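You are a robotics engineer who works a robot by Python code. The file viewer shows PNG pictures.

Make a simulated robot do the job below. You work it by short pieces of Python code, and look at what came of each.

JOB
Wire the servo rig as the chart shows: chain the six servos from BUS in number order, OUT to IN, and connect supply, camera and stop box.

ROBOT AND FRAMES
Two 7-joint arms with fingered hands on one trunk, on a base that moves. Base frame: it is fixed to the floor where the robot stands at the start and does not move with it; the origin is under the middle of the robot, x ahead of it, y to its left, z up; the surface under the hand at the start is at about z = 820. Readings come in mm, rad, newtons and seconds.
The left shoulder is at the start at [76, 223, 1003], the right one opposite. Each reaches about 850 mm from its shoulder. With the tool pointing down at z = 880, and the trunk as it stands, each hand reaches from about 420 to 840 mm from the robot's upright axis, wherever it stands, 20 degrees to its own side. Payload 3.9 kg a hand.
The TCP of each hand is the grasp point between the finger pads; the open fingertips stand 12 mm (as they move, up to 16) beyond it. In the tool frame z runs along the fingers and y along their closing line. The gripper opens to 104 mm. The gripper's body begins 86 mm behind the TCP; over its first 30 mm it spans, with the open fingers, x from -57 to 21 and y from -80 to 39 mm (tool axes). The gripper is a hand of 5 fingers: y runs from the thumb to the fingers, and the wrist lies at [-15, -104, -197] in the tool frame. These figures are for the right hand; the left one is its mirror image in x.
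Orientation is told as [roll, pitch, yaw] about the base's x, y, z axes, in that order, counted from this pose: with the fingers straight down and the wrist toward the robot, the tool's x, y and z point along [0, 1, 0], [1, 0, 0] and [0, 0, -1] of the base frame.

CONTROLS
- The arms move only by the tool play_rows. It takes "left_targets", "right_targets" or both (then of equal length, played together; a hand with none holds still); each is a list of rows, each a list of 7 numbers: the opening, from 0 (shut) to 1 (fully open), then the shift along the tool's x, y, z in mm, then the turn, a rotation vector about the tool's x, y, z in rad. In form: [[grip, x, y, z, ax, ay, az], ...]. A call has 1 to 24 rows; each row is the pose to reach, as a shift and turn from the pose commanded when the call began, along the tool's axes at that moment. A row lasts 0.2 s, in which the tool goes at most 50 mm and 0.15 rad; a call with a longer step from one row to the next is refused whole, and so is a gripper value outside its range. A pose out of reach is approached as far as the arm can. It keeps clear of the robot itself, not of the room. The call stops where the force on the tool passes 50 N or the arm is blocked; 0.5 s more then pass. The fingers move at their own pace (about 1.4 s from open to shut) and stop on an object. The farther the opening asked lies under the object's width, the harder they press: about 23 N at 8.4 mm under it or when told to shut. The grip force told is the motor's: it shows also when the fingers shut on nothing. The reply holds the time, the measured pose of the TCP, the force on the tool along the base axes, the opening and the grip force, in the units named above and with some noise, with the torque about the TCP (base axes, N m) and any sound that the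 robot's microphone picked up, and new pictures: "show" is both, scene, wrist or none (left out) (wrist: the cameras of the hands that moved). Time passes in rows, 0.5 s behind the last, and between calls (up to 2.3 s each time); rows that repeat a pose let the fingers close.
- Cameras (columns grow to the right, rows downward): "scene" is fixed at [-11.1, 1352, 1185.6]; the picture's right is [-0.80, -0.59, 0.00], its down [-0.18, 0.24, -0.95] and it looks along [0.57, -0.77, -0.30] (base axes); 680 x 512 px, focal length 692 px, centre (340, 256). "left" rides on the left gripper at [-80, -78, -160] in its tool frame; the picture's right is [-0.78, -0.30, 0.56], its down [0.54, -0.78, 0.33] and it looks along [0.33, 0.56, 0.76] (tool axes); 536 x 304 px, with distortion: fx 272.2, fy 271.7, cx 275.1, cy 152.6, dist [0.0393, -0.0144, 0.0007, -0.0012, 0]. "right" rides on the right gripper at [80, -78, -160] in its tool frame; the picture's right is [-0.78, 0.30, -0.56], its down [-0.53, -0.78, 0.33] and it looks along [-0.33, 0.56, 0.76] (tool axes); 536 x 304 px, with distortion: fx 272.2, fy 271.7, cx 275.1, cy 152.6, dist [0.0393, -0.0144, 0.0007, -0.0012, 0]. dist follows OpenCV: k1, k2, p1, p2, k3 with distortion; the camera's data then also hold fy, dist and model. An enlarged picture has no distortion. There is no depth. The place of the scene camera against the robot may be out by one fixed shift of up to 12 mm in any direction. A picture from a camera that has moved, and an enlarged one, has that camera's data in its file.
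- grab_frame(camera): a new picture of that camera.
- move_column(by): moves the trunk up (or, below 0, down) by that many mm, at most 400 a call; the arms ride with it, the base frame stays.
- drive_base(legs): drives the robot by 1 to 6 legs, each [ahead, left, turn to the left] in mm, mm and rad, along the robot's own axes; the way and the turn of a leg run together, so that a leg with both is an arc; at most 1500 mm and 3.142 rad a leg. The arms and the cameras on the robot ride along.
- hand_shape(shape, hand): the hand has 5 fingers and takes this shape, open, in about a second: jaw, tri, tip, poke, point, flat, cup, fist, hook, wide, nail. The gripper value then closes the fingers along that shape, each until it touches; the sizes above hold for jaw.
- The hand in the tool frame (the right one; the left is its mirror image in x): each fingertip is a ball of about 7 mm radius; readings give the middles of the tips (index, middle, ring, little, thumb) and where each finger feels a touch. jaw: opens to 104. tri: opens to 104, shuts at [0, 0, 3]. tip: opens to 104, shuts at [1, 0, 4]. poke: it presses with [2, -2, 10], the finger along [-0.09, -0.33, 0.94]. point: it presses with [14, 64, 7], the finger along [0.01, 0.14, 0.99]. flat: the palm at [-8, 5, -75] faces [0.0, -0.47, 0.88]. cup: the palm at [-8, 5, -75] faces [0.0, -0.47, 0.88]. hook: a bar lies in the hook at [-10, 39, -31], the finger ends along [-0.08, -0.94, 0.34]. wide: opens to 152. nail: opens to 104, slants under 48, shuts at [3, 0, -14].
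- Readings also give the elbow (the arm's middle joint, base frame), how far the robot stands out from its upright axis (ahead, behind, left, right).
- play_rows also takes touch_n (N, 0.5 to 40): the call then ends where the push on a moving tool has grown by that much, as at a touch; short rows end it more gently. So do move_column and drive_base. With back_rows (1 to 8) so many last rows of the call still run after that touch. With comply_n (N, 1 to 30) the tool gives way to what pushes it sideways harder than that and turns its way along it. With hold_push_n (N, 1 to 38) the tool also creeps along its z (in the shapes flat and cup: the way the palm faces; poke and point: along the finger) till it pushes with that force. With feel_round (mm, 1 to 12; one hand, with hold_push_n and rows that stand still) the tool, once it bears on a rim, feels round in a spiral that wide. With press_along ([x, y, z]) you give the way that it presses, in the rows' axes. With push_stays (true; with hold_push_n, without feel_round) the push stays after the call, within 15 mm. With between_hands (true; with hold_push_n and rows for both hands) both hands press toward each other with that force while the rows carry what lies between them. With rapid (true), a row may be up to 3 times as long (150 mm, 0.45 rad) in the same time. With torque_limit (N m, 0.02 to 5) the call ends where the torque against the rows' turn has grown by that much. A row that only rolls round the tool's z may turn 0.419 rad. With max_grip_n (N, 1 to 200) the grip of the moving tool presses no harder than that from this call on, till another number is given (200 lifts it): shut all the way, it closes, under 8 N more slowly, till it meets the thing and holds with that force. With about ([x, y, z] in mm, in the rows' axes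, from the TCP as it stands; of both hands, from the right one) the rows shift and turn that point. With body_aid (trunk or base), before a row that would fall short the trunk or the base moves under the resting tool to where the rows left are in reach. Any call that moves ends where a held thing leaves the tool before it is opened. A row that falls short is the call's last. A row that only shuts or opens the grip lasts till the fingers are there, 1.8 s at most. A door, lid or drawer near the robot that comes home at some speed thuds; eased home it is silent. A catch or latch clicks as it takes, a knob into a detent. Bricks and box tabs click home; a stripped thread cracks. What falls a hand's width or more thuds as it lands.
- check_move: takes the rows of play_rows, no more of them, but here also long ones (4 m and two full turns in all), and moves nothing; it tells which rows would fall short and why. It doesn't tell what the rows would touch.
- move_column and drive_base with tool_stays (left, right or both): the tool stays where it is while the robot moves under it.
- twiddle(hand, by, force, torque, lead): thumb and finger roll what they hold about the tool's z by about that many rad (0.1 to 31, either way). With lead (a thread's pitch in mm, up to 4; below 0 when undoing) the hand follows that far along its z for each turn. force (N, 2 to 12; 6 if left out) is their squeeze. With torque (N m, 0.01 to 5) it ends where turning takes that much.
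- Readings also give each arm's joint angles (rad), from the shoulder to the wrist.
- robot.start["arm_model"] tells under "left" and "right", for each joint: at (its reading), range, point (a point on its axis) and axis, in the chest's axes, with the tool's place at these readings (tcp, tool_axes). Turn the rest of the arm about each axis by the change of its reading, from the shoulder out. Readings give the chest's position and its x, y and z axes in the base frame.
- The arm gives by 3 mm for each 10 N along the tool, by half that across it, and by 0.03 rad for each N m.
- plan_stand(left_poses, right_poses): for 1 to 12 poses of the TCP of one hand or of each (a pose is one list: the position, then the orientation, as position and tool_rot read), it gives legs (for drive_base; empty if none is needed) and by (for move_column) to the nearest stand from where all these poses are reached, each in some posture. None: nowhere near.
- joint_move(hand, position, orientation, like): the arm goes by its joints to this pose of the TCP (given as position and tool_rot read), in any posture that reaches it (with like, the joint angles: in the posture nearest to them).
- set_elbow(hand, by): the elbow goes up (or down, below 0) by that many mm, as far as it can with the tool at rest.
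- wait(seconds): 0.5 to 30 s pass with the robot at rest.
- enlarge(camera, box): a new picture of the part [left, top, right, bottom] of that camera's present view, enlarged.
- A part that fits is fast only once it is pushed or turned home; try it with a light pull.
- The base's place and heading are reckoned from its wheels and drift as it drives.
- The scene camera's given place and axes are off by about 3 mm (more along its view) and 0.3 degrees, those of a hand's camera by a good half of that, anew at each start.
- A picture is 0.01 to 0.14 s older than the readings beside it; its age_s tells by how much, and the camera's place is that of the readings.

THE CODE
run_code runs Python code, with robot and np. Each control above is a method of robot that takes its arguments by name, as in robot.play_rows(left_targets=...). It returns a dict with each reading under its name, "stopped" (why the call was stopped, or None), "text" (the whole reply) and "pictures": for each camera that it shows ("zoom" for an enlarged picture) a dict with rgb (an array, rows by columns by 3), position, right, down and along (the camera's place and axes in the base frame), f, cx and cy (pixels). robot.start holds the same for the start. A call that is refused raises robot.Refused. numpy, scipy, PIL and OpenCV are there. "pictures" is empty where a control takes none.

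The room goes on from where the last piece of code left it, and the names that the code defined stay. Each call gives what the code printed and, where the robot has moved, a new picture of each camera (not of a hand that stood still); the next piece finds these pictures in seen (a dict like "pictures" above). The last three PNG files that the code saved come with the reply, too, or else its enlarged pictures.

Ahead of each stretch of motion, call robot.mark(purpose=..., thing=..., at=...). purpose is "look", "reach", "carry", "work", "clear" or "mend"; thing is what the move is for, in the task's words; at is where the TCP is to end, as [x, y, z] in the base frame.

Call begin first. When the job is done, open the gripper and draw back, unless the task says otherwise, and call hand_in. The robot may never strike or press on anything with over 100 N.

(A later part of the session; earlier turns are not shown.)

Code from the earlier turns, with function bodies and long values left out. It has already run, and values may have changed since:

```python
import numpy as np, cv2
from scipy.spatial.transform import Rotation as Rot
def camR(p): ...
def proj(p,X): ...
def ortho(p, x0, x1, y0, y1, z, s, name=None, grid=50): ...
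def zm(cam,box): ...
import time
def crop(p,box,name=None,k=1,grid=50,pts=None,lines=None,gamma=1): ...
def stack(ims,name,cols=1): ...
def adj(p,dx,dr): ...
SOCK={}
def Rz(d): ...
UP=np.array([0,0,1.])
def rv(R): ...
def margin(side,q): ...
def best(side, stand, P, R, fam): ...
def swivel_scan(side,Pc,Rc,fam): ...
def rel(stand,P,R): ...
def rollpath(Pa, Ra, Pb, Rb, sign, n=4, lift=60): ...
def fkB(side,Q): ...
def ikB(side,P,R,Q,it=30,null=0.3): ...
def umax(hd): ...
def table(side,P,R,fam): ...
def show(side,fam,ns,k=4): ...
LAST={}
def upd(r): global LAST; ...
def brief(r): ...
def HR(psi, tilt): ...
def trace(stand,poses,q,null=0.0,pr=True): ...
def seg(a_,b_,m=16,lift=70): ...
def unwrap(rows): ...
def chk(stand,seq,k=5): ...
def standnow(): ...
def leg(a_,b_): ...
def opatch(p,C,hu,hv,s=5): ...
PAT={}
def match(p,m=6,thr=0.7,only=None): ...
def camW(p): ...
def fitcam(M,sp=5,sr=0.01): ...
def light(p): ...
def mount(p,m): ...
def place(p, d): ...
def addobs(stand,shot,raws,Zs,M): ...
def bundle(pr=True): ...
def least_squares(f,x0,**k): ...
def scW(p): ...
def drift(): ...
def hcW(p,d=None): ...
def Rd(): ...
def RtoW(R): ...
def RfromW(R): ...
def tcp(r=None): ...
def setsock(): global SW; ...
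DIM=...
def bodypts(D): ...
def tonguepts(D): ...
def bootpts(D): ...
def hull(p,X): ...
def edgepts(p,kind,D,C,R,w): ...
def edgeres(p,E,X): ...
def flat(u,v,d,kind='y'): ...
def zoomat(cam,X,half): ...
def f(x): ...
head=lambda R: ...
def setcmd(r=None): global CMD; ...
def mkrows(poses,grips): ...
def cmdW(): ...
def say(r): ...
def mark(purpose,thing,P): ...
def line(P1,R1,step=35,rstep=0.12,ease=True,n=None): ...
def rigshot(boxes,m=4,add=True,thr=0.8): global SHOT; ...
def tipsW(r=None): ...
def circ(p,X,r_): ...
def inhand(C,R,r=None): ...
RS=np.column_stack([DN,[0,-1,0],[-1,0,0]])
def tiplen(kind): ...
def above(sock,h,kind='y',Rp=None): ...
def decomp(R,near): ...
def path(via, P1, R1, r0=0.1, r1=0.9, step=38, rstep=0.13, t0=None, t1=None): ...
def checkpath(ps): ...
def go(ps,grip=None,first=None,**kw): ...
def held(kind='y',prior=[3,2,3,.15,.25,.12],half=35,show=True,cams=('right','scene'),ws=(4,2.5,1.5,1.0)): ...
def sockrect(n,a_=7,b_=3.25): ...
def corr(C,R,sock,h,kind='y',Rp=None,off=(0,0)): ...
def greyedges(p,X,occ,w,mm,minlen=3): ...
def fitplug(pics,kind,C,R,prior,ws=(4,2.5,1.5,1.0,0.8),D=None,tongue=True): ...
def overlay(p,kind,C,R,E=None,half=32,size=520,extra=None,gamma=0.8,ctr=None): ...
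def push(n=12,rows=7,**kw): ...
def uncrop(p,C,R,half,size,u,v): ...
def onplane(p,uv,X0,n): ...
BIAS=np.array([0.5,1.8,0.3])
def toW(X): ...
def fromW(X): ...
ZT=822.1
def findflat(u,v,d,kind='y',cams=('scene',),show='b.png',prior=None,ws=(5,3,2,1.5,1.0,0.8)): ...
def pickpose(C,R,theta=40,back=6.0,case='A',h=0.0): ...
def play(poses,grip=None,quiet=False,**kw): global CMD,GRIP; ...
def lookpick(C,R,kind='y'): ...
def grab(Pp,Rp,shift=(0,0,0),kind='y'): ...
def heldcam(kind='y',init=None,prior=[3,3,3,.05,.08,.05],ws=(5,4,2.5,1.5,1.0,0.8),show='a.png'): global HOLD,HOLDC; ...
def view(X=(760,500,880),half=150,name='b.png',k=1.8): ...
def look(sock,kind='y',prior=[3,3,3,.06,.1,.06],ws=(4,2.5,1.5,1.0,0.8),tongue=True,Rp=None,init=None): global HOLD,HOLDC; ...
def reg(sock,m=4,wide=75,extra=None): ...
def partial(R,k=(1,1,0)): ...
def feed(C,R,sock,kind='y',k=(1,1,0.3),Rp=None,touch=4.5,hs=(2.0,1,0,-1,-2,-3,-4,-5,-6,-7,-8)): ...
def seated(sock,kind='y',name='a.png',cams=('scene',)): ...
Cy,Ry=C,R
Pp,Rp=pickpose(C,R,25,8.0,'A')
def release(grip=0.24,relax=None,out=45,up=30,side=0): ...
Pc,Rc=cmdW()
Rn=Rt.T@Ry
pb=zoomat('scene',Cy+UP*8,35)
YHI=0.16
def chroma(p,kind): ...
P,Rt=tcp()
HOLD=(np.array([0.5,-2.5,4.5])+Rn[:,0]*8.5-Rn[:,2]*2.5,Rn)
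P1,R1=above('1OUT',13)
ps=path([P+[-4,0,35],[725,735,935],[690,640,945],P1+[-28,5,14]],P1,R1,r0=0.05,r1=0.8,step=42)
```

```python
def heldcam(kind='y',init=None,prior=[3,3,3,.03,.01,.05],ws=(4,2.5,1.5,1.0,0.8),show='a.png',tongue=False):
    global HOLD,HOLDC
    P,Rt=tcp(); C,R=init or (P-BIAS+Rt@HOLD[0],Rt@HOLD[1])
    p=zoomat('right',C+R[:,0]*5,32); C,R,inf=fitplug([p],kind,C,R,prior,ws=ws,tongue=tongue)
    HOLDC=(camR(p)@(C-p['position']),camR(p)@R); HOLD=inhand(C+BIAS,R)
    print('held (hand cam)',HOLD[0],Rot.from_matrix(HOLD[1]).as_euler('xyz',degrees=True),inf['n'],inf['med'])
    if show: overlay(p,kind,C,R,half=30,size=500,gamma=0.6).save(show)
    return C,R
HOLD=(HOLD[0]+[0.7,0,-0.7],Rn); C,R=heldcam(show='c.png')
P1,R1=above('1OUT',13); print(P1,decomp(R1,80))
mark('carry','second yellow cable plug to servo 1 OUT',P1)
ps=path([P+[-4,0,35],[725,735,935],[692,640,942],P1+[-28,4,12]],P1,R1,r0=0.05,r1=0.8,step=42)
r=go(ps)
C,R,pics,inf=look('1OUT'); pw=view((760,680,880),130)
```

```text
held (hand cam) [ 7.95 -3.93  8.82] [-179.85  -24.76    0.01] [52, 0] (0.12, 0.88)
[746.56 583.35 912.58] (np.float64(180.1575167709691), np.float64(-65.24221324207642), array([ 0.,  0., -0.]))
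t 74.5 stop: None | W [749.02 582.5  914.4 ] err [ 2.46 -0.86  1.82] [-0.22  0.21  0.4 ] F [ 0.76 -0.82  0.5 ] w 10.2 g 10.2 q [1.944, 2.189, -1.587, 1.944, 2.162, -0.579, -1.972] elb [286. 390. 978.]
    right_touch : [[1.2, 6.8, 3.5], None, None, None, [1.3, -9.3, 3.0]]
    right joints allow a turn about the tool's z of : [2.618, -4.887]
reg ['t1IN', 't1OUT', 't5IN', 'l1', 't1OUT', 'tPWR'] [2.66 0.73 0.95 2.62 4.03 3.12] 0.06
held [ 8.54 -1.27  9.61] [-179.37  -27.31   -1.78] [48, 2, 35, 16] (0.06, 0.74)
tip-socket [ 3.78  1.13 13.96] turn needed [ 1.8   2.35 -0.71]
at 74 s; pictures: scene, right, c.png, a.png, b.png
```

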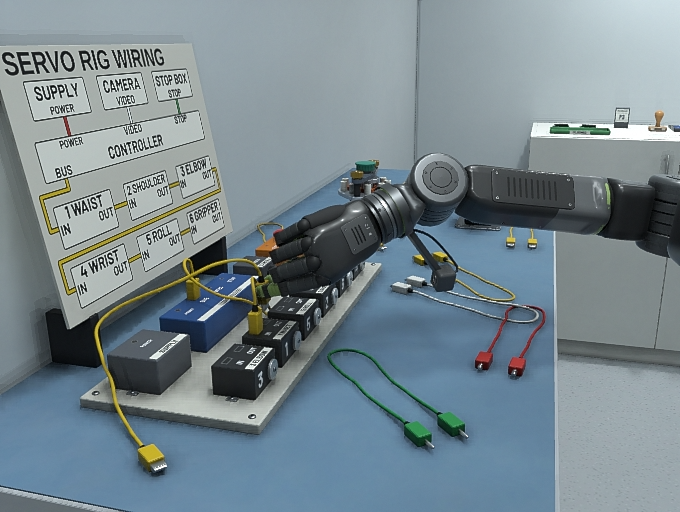

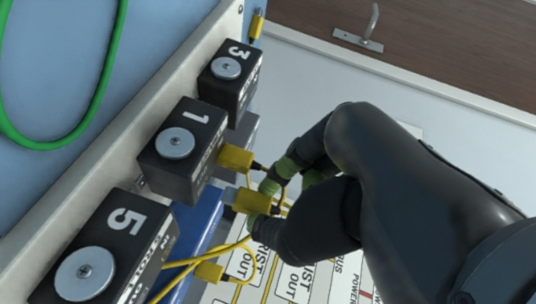

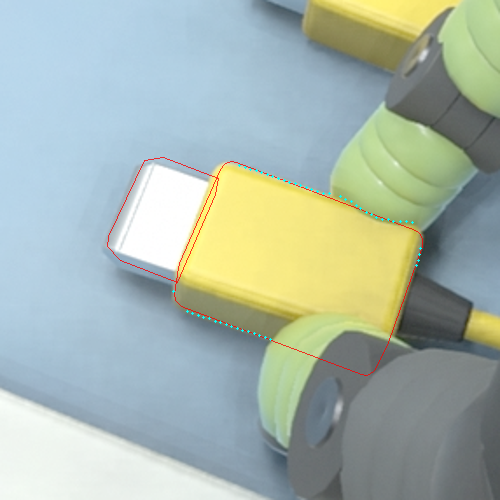

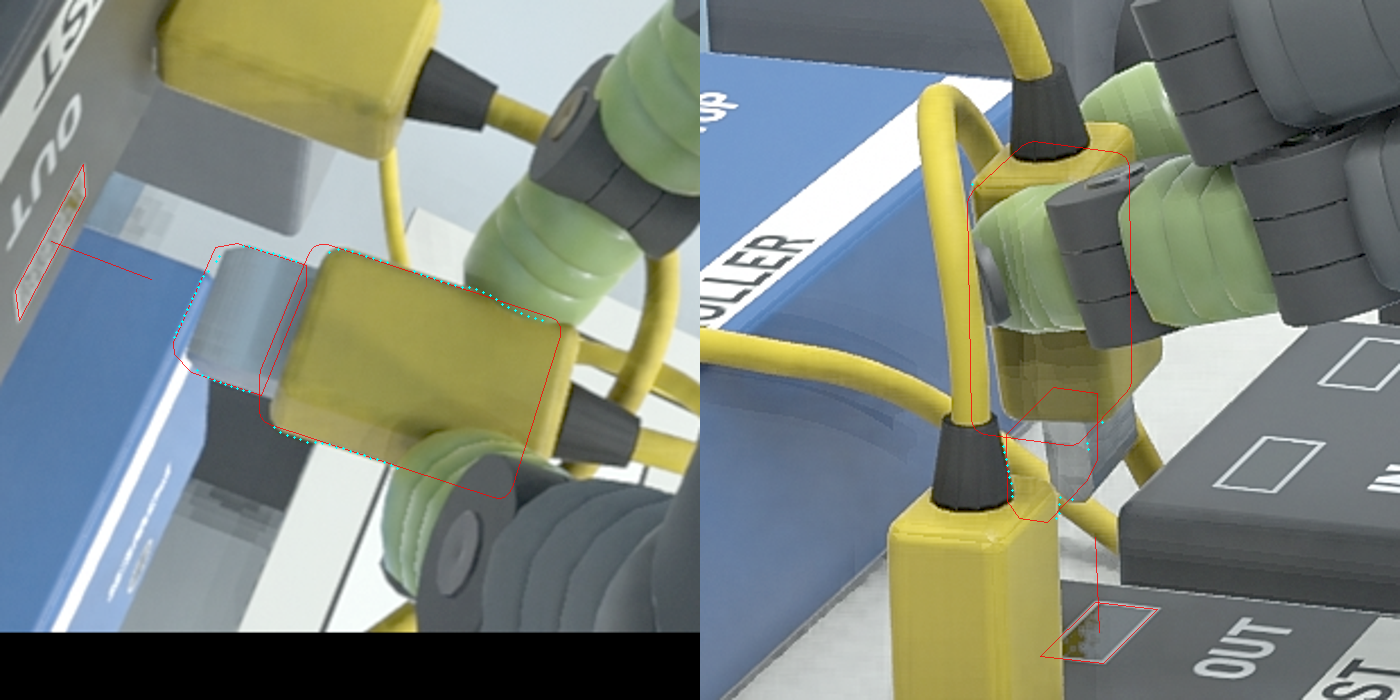

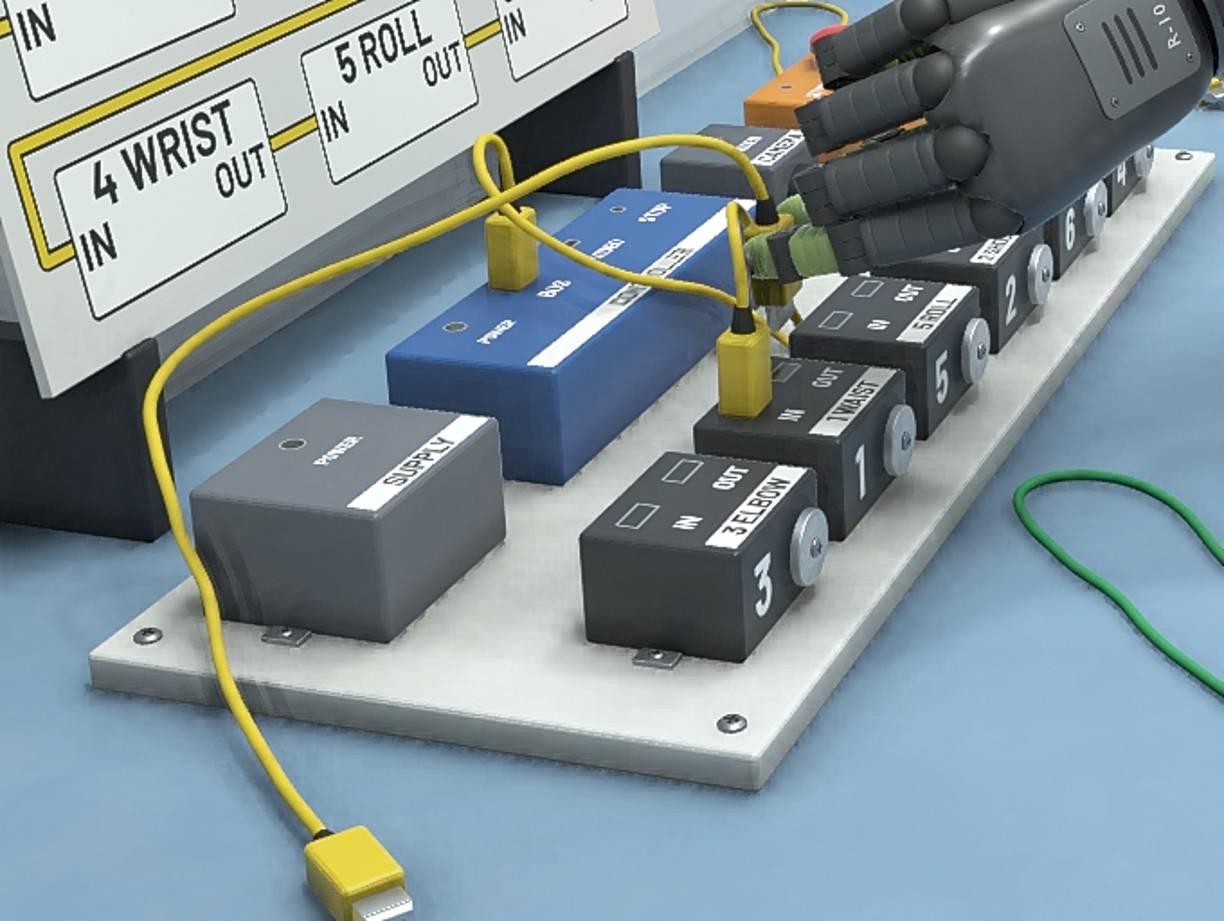

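```python
def fitbest(pics,kind,C,R,prior,tongue=True,starts=None,ws=(2.2,1.5,1.0,0.8)):
    d=C-pics[0]['position']; d/=np.linalg.norm(d); out=[]
    for a_,b_ in (starts or [(a_,b_) for a_ in (-6,-3,0,3,6) for b_ in (-1.5,1.5)]):
        c_,r_,inf=fitplug(pics,kind,C+d*a_+R[:,0]*b_,R,prior,ws=ws,tongue=tongue)
        sc=sum(inf['n'])*inf['med'][1] if inf['med'] else 0; out.append((sc,c_,r_,inf,[list(p['E']) for p in pics]))
    out.sort(key=lambda o:-o[0])
    for p,E in zip(pics,out[0][4]): p['E']=E
    return out
def look(sock,kind='y',prior=[3,3,3,.04,.06,.05],tongue=True,Rp=None,init=None,starts=None,pics=None):
    global HOLD,HOLDC
    S=SOCK[sock]; pics=pics or [reg(sock),zoomat('scene',S+UP*18,35)]; p=pics[0]
    C,R=init or (p['position']+camR(p).T@HOLDC[0],camR(p).T@HOLDC[1])
    out=fitbest(pics,kind,C,R,prior,tongue,starts)
    for sc,c_,r_,inf,_ in out[:3]: print('  score',round(sc),'tip',c_+r_[:,0]*tiplen(kind)-S,'turn',np.degrees(rv((RS if Rp is None else Rp)@r_.T)),inf['n'],inf['med'])
    sc,C,R,inf,_=out[0]; h_=inhand(C,R); print('held',h_[0],Rot.from_matrix(h_[1]).as_euler('xyz',degrees=True))
    ex=[sockrect(sock),np.array([S,S+UP*10])]
    stack([overlay(q,kind,C,R,half=34,size=700,gamma=0.6,extra=ex) for q in pics],'a.png',cols=2)
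    if inf['med'] and inf['med'][1]>0.75: HOLD=h_; HOLDC=(camR(p)@(C-p['position']),camR(p)@R)
    return C,R,pics,inf
t0=time.time(); C,R,pics,inf=look('1OUT',pics=pics); print(time.time()-t0)
```

```text
score 100 tip [-0.14 -0.34 15.74] turn [ 3.28 -2.74 -1.27] [48, 20, 36, 21] (0.14, 0.8)
  score 97 tip [ 0.5  -0.12 15.68] turn [ 3.27 -2.05 -0.93] [48, 14, 36, 19] (0.13, 0.83)
  score 95 tip [ 3.27  1.06 15.08] turn [ 3.98 -4.76 -1.76] [46, 29, 36, 16] (0.09, 0.75)
held [ 7.81 -2.14  7.05] [-179.4  -22.2   -3.3]
6.40088415145874
at 74 s; pictures: a.png
```

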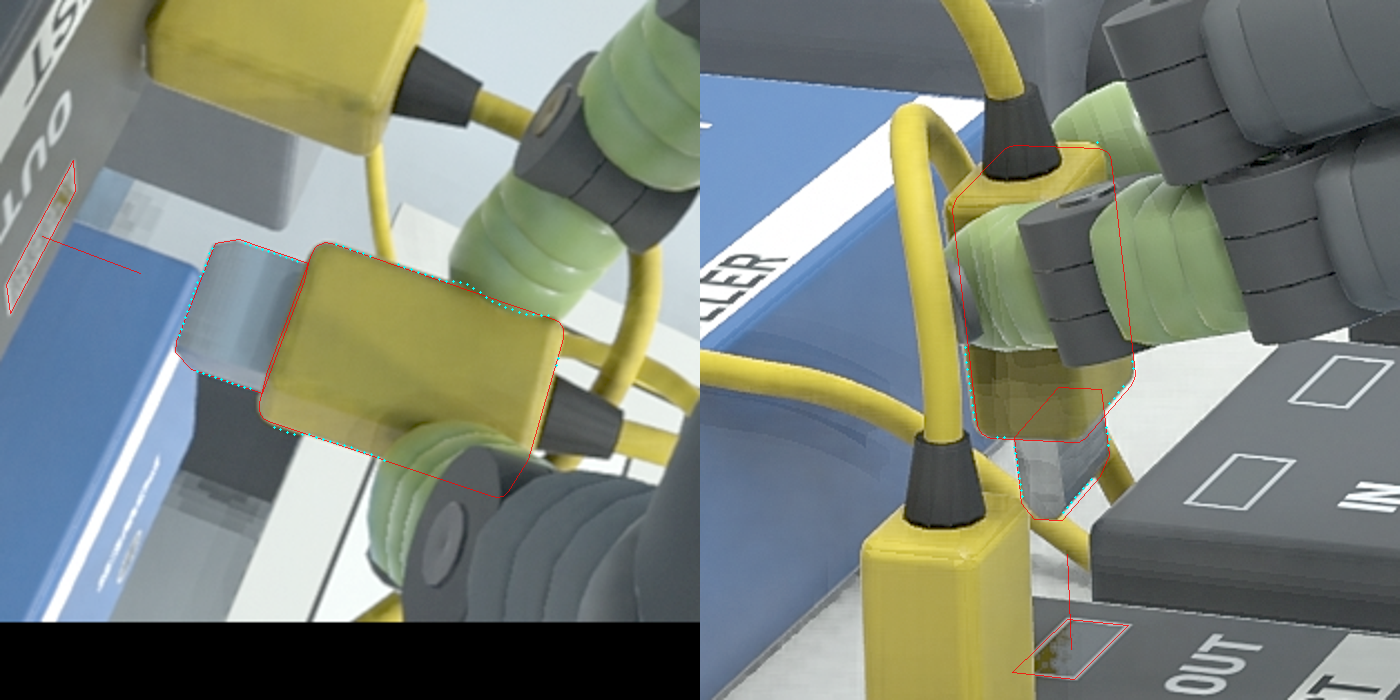

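```python
mark('work','second yellow cable plug into servo 1 OUT',corr(C,R,'1OUT',-9)[0])
Rp_=Rot.from_rotvec(np.radians([3.0,-3.4,-0.4])).as_matrix()@R
r=play(line(*corr(C,R,'1OUT',2.5,Rp=Rp_),n=5))
C,R,pics,inf=look('1OUT',starts=[(a_,0) for a_ in (-3,-1.5,0,1.5,3)])
```

```text
t 75.8 stop: None | W [745.33 582.07 901.6 ] err [-2.23  0.98  0.49] [ 0.4  -0.3  -0.09] F [-0.09  0.04 -0.2 ] w 10.9 g 10.2 q [2.077, 2.236, -1.724, 1.957, 2.218, -0.527, -2.103] elb [277. 398. 949.]
    right_touch : [[2.4, 6.4, 4.6], None, None, None, [1.9, -8.7, 2.8]]
    right joints allow a turn about the tool's z of : [2.793, -4.887]
NO REGISTRATION
  score 93 tip [-0.66 -1.22  1.15] turn [ 1.32 -3.19 -1.87] [48, 12, 36, 20] (0.09, 0.8)
  score 90 tip [-0.53 -0.97  1.04] turn [ 0.65 -3.03 -1.2 ] [48, 15, 36, 17] (0.12, 0.78)
  score 79 tip [-3.05 -2.23  1.32] turn [-0.48  1.67 -0.98] [47, 3, 36, 13] (0.1, 0.8)
held [ 8.49 -4.   10.22] [179.96 -18.01  -4.74]
at 76 s; pictures: scene, right, a.png
```

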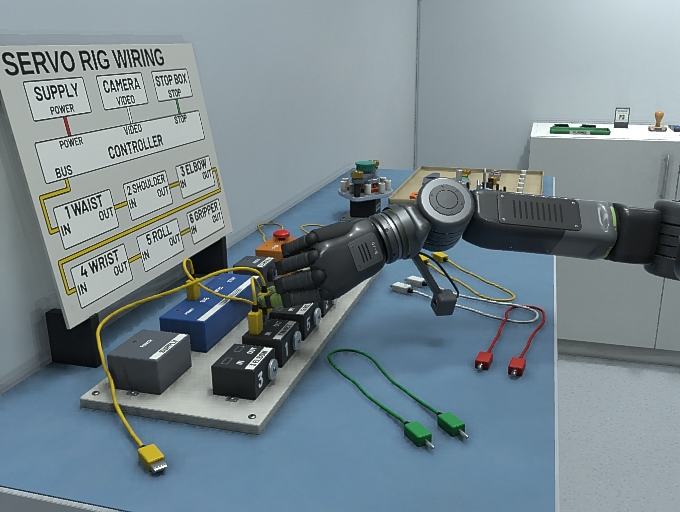

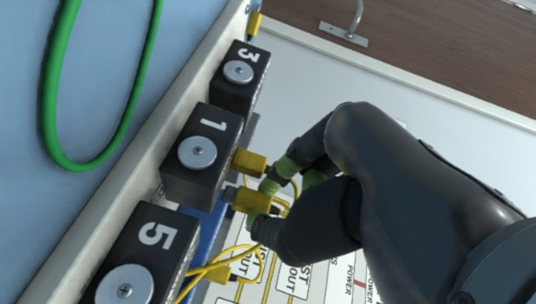

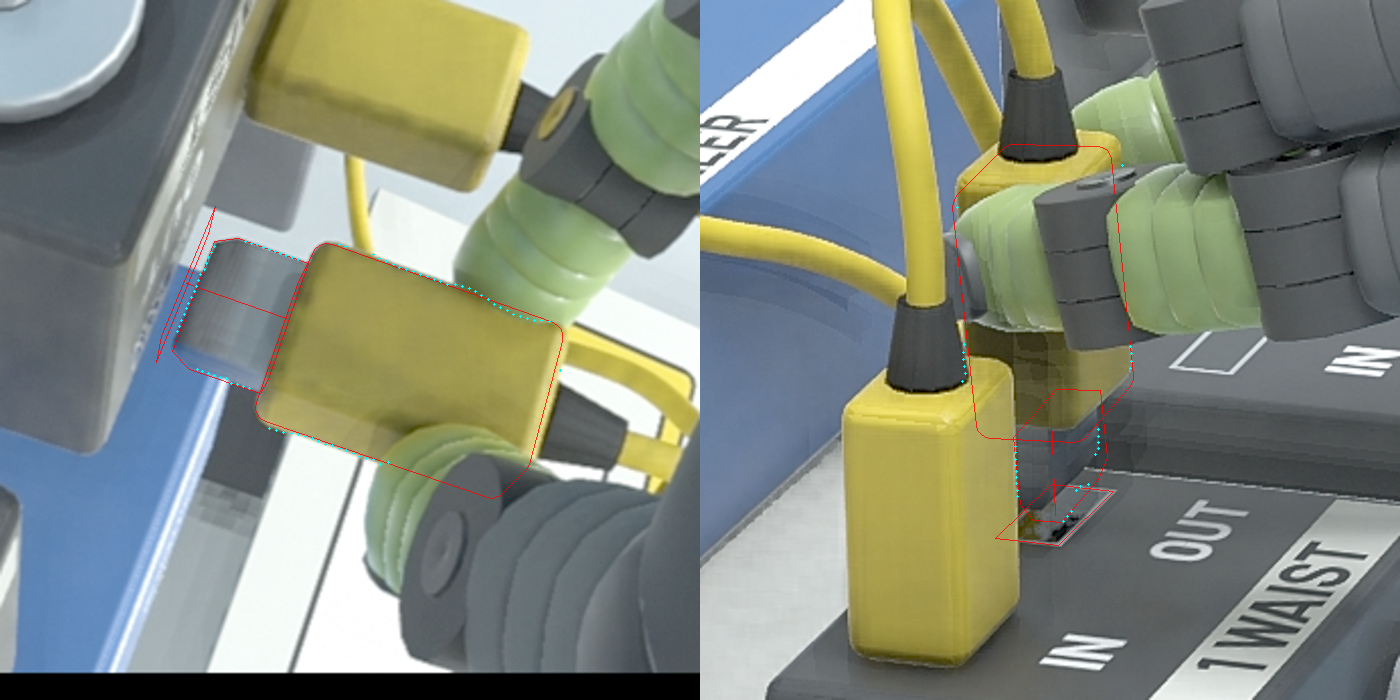

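```python
SEATED={'1IN':'y','BUS':'y'}
def seatpose(n): return SOCK[n]+UP*(DIM[SEATED[n]][0]/2+0.2),RS
def regplug(pz,n):
    C0,R0_=seatpose(n); p=zoomat('right',C0,26); best=None
    for dv in (-2,0,2):
        c_,r_,inf=fitplug([p],SEATED[n],C0+[0,dv,0],R0_,[3,3,2,.004,.004,.004],ws=(3,2,1.2,.8),tongue=False); sc=sum(inf['n'])*inf['med'][1] if inf['med'] else 0
        if best is None or sc>best[0]: best=(sc,c_,r_,inf,list(p['E']))
    sc,c_,r_,inf,p['E']=best; print('neighbour seen at offset',c_-C0,inf['n'],inf['med']); overlay(p,SEATED[n],c_,r_,half=26,size=500).save('c.png')
    return adj(pz,C0-c_,np.zeros(3))
_edgepts=edgepts; _grey=greyedges; OCC=[]
def occluders(p,C):
    out=[]
    for n,k in SEATED.items():
        c_,r_=seatpose(n)
        if np.linalg.norm(c_-C)>5 and np.linalg.norm(c_-C)<120:
            out.append(hull(p,bodypts(DIM[k])@r_.T+c_).astype(np.float32))
            if np.linalg.norm(c_-p['position'])<np.linalg.norm(C-p['position']): out.append(hull(p,bootpts(DIM[k])@r_.T+c_).astype(np.float32))
    return out
def dropocc(p,C,E):
    oc=occluders(p,C); return [e for e in E if all(cv2.pointPolygonTest(o,(float(e[0][0]),float(e[0][1])),True)<-0.7*e[2] for o in oc)]
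def edgepts(p,kind,D,C,R,w): return dropocc(p,C,_edgepts(p,kind,D,C,R,w))
def greyedges(p,X,occ,w,mm,minlen=3): return dropocc(p,X.mean(0),_grey(p,X,occ,w,mm,minlen))
pz=regplug(pics[0],'1IN')
C,R,pics,inf=look('1OUT',pics=[pz,pics[1]],starts=[(a_,b_) for a_ in (-4,-2,0,2) for b_ in (-1,0.5)])
c_=proj(pics[1],SOCK['1OUT']+UP*10)[0]; crop(pics[1],[c_[0]-80,c_[1]-80,c_[0]+80,c_[1]+80],'b.png',k=5,gamma=0.5,grid=20)
```

```text
neighbour seen at offset [-1.25 -1.68 -1.8 ] [69, 0] (0.05, 0.96)
  score 101 tip [0.11 0.38 3.08] turn [-0.38  0.29 -0.14] [48, 19, 36, 12] (0.09, 0.88)
  score 101 tip [0.11 0.37 3.08] turn [-0.39  0.26 -0.18] [48, 19, 36, 12] (0.09, 0.88)
  score 99 tip [-0.15  0.21  3.07] turn [ 0.2  -0.7  -0.26] [48, 18, 36, 12] (0.08, 0.87)
held [ 6.89 -2.95  9.04] [-178.91  -21.51   -2.97]
at 76 s; pictures: c.png, a.png, b.png
```

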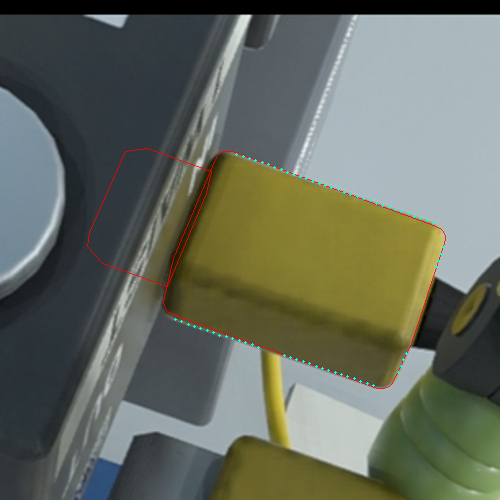

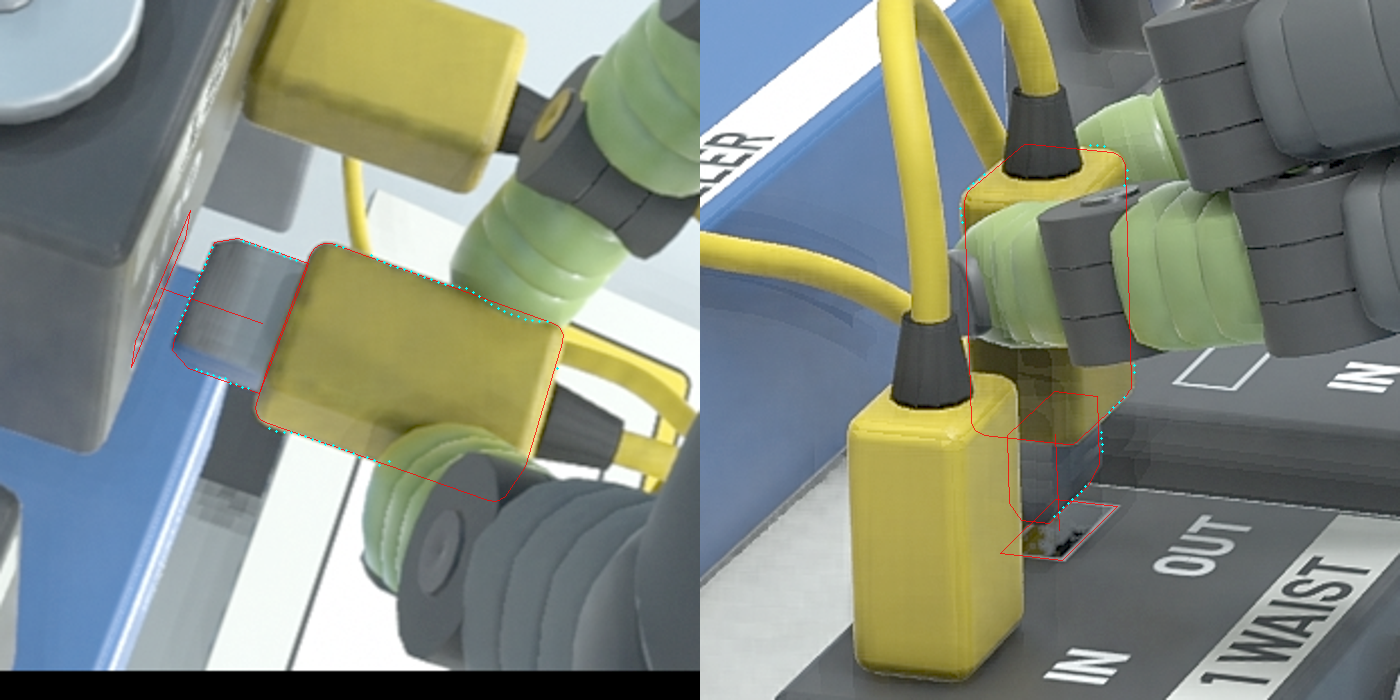

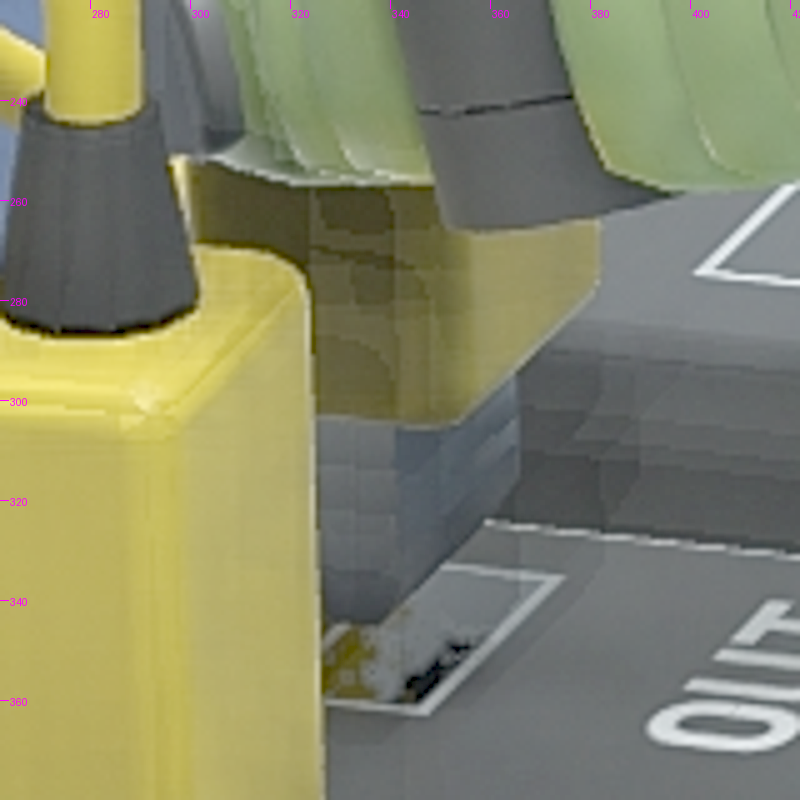

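```python
def reg(sock,m=4,wide=75,extra=None):
    S=SOCK[sock]; near=[n for n,v in PAT.items() if np.linalg.norm(v[0]-S)<260]
    pz=zoomat('right',S+[-4,0,18],33); el=np.degrees(np.arcsin((pz['position'][2]-S[2])/np.linalg.norm(pz['position']-S)))
    nb=sorted([n for n in SEATED if n!=sock and SEATED[n]=='y' and np.linalg.norm(SOCK[n]-S)<50],key=lambda n:np.linalg.norm(SOCK[n]-S))
    M=[]
    if el>8:
        pw=zoomat('right',S+[-5,0,8],wide); M=match(pw,m=m+3,thr=0.75,only=near)+match(pz,m=m+3,thr=0.75,only=near)
        if len(M)<4:
            for b_ in (extra or [[260,20,450,150],[160,190,360,304],[100,60,300,200]]): M+=match(hcW(zm('right',b_)),m=m+3,thr=0.8,only=near)
    if len(M)>=3:
        x,rms=fitcam(M,2.0,0.004); print('reg',[a[0] for a in M],x*[1,1,1,1e3,1e3,1e3],round(rms,2)); return adj(pz,x[:3],x[3:])
    if nb: return regplug(pz,nb[0])
    print('NO REGISTRATION',round(el,1)); return pz
d=feed(C,R,'1OUT',k=(1,1,0))
C,R,pics,inf=look('1OUT',tongue=False,starts=[(a_,0) for a_ in (-1.5,0,1.5)])
```

```text
t 78.2 stop: stopped in row 9 (right hand): the force on the tool changed by as much as was asked; the commanded pose now lies on the row's line, as far along as the tool got | W [745.85 580.05 894.6 ] err [ 0.48 -1.84  4.07] [-0.25 -0.   -0.1 ] F [-1.21 -1.79  0.4 ] w 9.0 g 22.2 q [2.075, 2.236, -1.738, 1.953, 2.211, -0.524, -2.108] elb [275. 394. 948.]
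    right_touch : [[1.3, 6.8, 3.4], None, None, None, [1.4, -8.3, 2.5]]
    right joints allow a turn about the tool's z of : [2.793, -4.887]
    stopped in row 9 (right hand) : the force on the tool changed by as much as was asked; the commanded pose now lies on the row's line, as far along as the tool got
depth by arm -3.9
neighbour seen at offset [-0.63 -1.38 -0.26] [66, 0] (0.05, 1.0)
  score 47 tip [-1.12 -1.24 -1.32] turn [ 0.86 -3.08  0.25] [36, 22, 0, 0] (0.13, 0.81)
  score 44 tip [-1.06 -1.29 -1.23] turn [ 1.19 -2.67  1.58] [36, 22, 0, 0] (0.18, 0.76)
  score 42 tip [-0.88 -1.2  -1.26] turn [ 0.67 -1.98 -0.88] [37, 22, 0, 0] (0.14, 0.71)
held [ 4.7  -1.86  7.7 ] [-178.44  -18.41   -3.54]
at 78 s; pictures: scene, right, c.png, a.png
```

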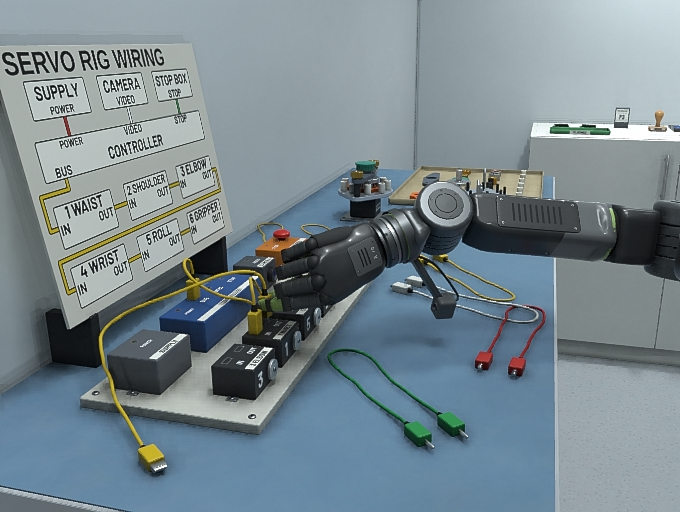

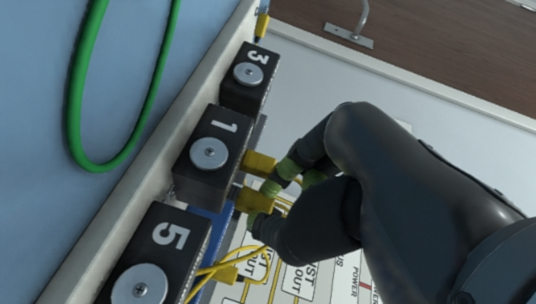

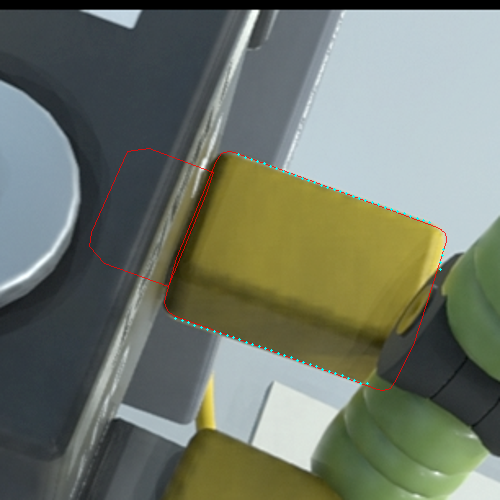

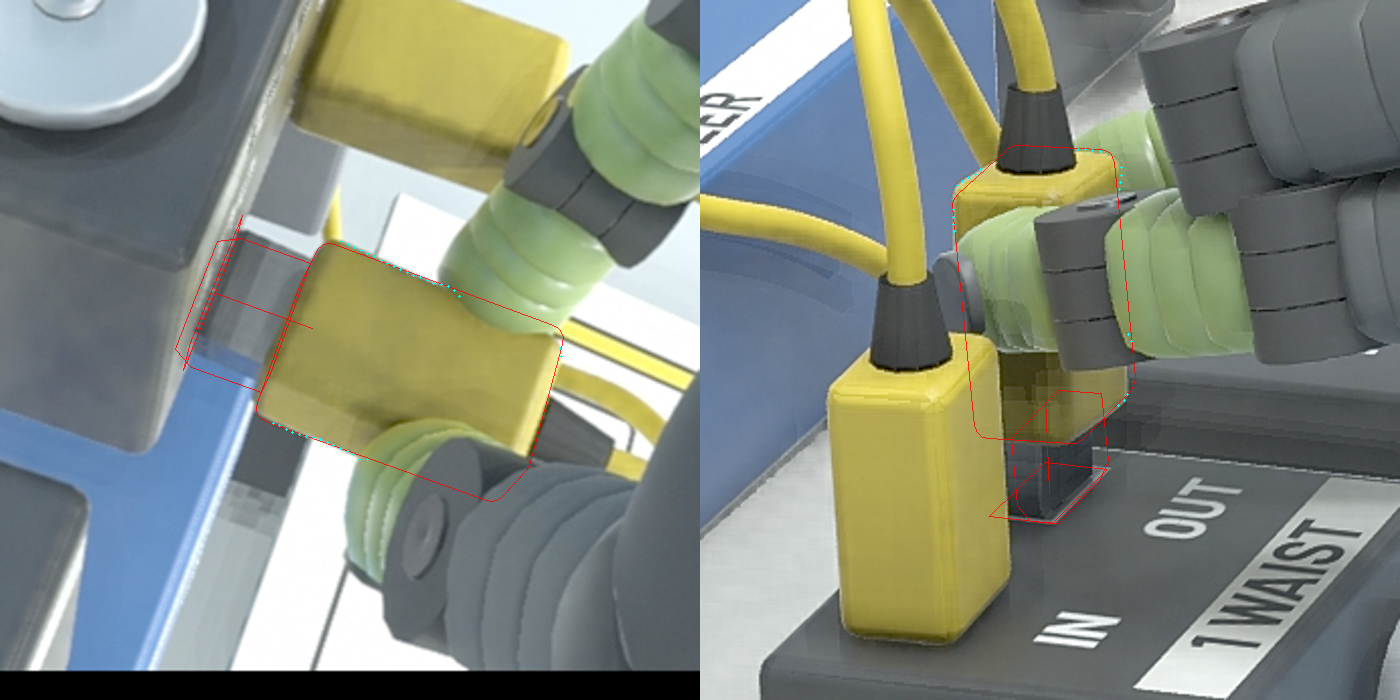

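```python
r=push(14,rows=11); print(r['right_fingertips'][0],r['right_fingertips'][4])
seated('1OUT',cams=('scene','right'))
```

```text
t 80.7 stop: None | W [743.86 582.41 883.8 ] err [ -2.     2.36 -10.8 ] [ 0.12 -0.74  0.02] F [-1.46 -2.44 13.3 ] w 9.5 g 23.4 q [2.11, 2.244, -1.792, 1.951, 2.215, -0.506, -2.154] elb [274. 399. 941.]
    right_mean force : [-1.11, -2.13, 8.29]
    right_touch : [[1.6, 7.0, 3.0], None, None, None, [-0.5, -9.4, 1.9]]
    right joints allow a turn about the tool's z of : [1.222, -4.887]
    heard : snap
[1.0, 11.7, 3.7] [-2.1, -12.9, 1.9]
1OUT gap 0.05 [20, 0] (0.19, 0.65)
at 81 s; pictures: scene, right, a.png
```

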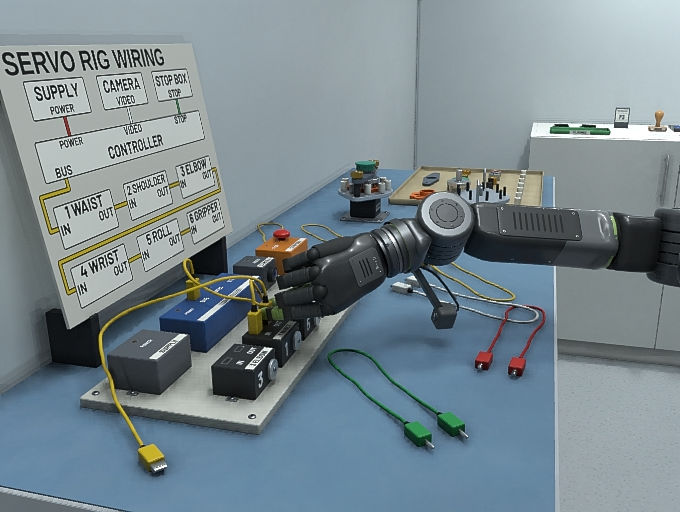

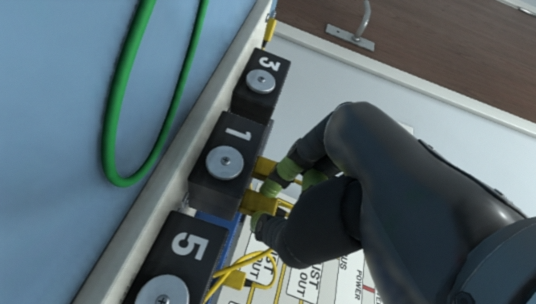

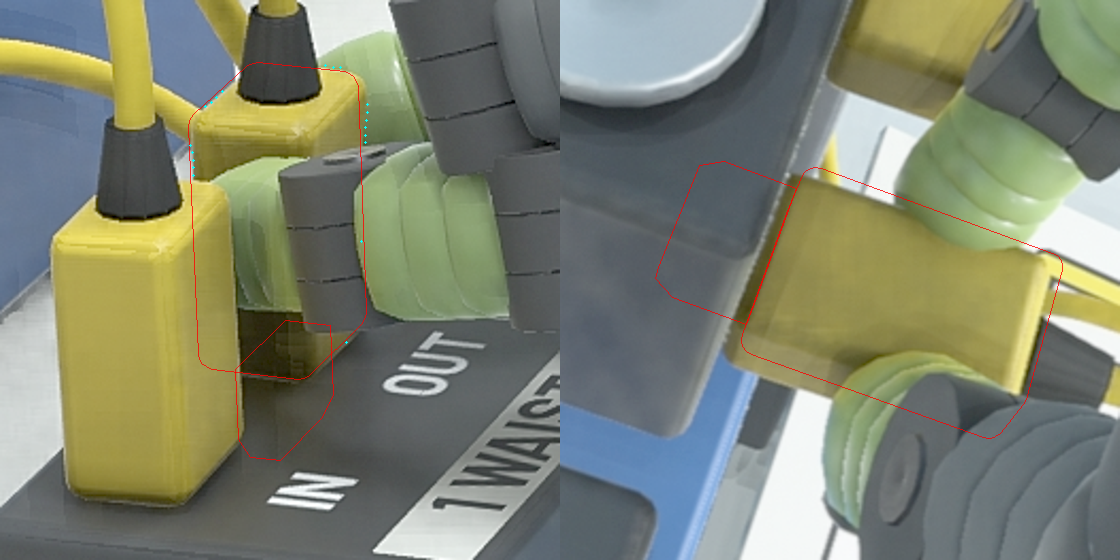

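```python
SEATED['1OUT']='y'
def release(tight=False,out=45,up=25,side=0):
    Pc,Rc=cmdW(); f_=max(LAST['right_force'][2],0); b_=Pc+np.array([-0.15,0,0.5])*f_+[0,-2.0 if tight else 0,0]
    ds=np.array([[0,0,0],[0,0,0],[-.09,0,.04],[-.3,.1,.2],[-.62,.5,.55],[-1,1,1]])*[out,side,up]
    return [(b_+d,Rc) for d in ds]
mark('clear','yellow cable plug in servo 1 OUT',cmdW()[0]+[-45,0,25])
r=play(release(True),grip=[0.17]*5+[0.2])
a1=seated('1OUT',name=None)[1]; a2=seated('1IN',name=None)[1]; stack([a1,a2],'a.png',cols=2)
pz=zoomat('scene',np.array([775,808,828.]),40); ortho(pz,730,830,760,860,ZT+11.3,5,'b.png',grid=10)
```

```text
t 82.3 stop: None | W [698.27 578.86 911.3 ] err [ 1.41 -1.55 -4.15] [-0.    0.86  0.04] F [0.74 0.26 0.1 ] w 22.1 g 0.1 q [2.039, 2.374, -1.653, 2.086, 2.206, -0.569, -2.066] elb [230. 397. 949.]
    right joints allow a turn about the tool's z of : [0.873, -4.712]
1OUT gap 0.1 [44, 0] (0.05, 0.93)
1IN gap 0.22 [47, 0] (0.03, 0.96)
at 82 s; pictures: scene, right, a.png, b.png
```

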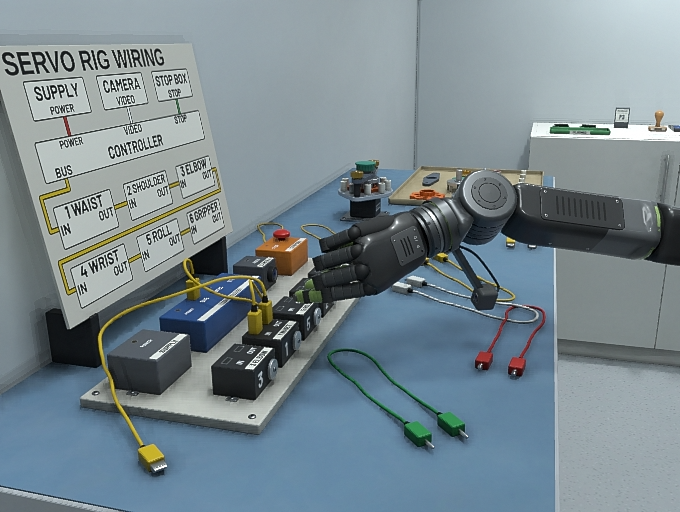

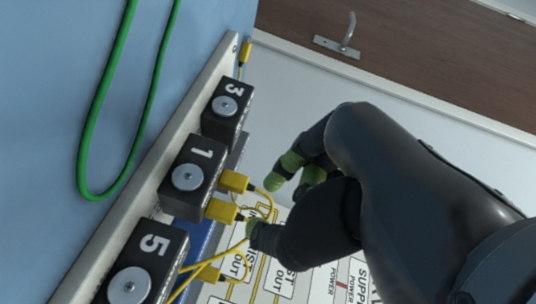

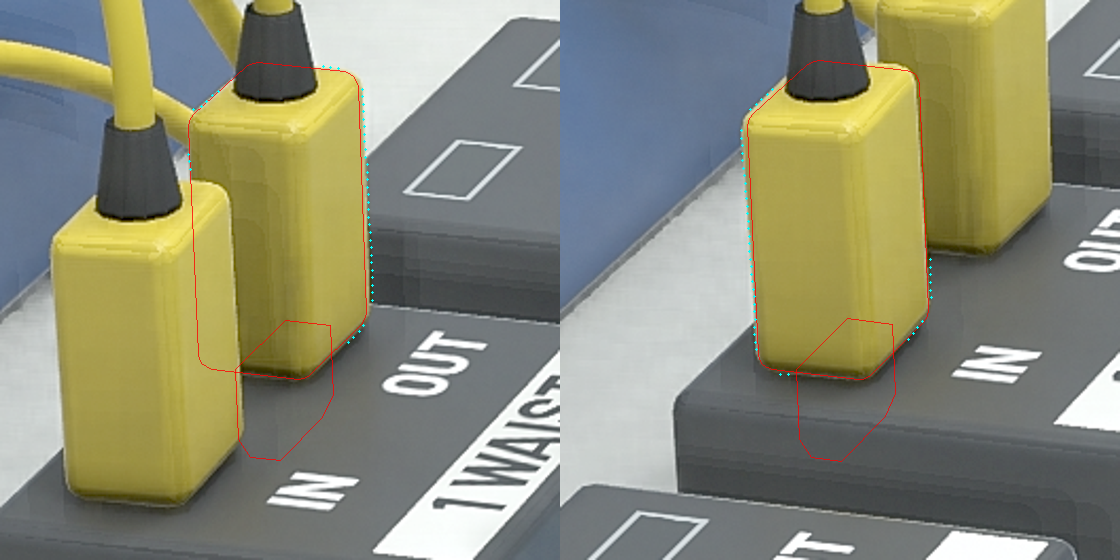

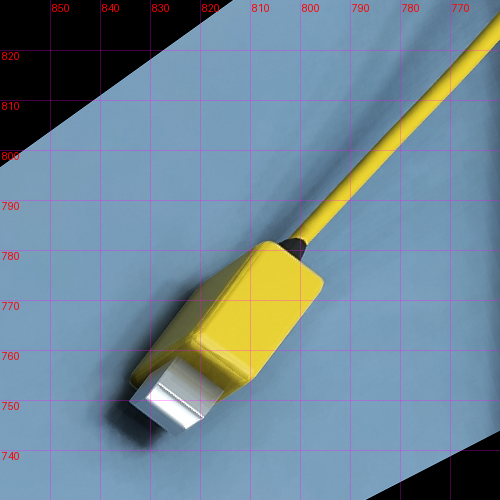

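```python
YHI=0.22
Cy,Ry=findflat(768,808,143,show=None)
Pp,Rp=pickpose(Cy,Ry,32,7.0,'A'); print(Pp,decomp(Rp,80))
mark('reach','other plug of the second yellow cable',Pp)
ps=path([[690,660,950],[730,775,935],Pp+[-5,0,55]],Pp+UP*16,Rp,r0=0.05,r1=0.88,step=44); print(len(ps))
r=go(ps,grip=0.25)
def lookpick(C,R,kind='y'):
    pics=[zoomat('right',C+UP*6,36),zoomat('scene',C+UP*10,45)]
    C2,R2,inf=fitplug(pics[1:],kind,C,R,[4,4,.1,.01,.01,.15],ws=(3,2,1.2,.8),tongue=False); print('scene sees plug at',C2,round(head(R2),1),inf['n'],inf['med'])
    o=fitbest(pics[:1],kind,C2,R2,[4,4,.1,.005,.005,.05],tongue=False,starts=[(0,-2),(0,0),(0,2)],ws=(4,2.5,1.5,.8)); sc,C1,R1,inf,_=o[0]; print('hand camera sees plug at',C1,round(head(R1),1),inf['n'],inf['med'])
    T=tipsW(); mid=(T[0]+T[4])/2; print('tips mid in plug axes: by reading',R2.T@(mid-C2),' by hand camera',R1.T@(mid-BIAS-C1))
    stack([overlay(p,kind,c_,r_,half=42,size=600,extra=[circ(p,T[0]-b_,7),circ(p,T[4]-b_,7.8)],gamma=0.7) for p,c_,r_,b_ in zip(pics,(C1,C2),(R1,R2),(BIAS,0))],'a.png',cols=2)
    return C2,R2
Cy,Ry=lookpick(Cy,Ry)
```

```text
plug [768.71 807.21 827.75] 142.5 [39, 24] (0.03, 1.0)
[776.44 800.64 834.36] (np.float64(142.46160316468664), np.float64(32.0), array([0., 0., 0.]))
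17
t 86.9 stop: None | W [777.5 802.6 848.4] err [ 1.06  1.96 -1.96] [-0.05 -0.07 -0.01] F [-0.44 -0.05 -0.8 ] w 24.8 g 0.1 q [-0.654, 1.918, 0.635, 1.234, 2.697, -1.059, -0.555] elb [ 532.  527. 1063.]
    right joints allow a turn about the tool's z of : [2.618, -0.524]
scene sees plug at [768.58 807.34 827.76] 142.2 [39, 0] (0.04, 1.0)
hand camera sees plug at [767.08 806.99 827.75] 141.9 [55, 0] (0.06, 0.96)
tips mid in plug axes: by reading [-8.05 -0.88 18.  ]  by hand camera [-9.72 -0.39 17.71]
at 87 s; pictures: scene, right, a.png
```

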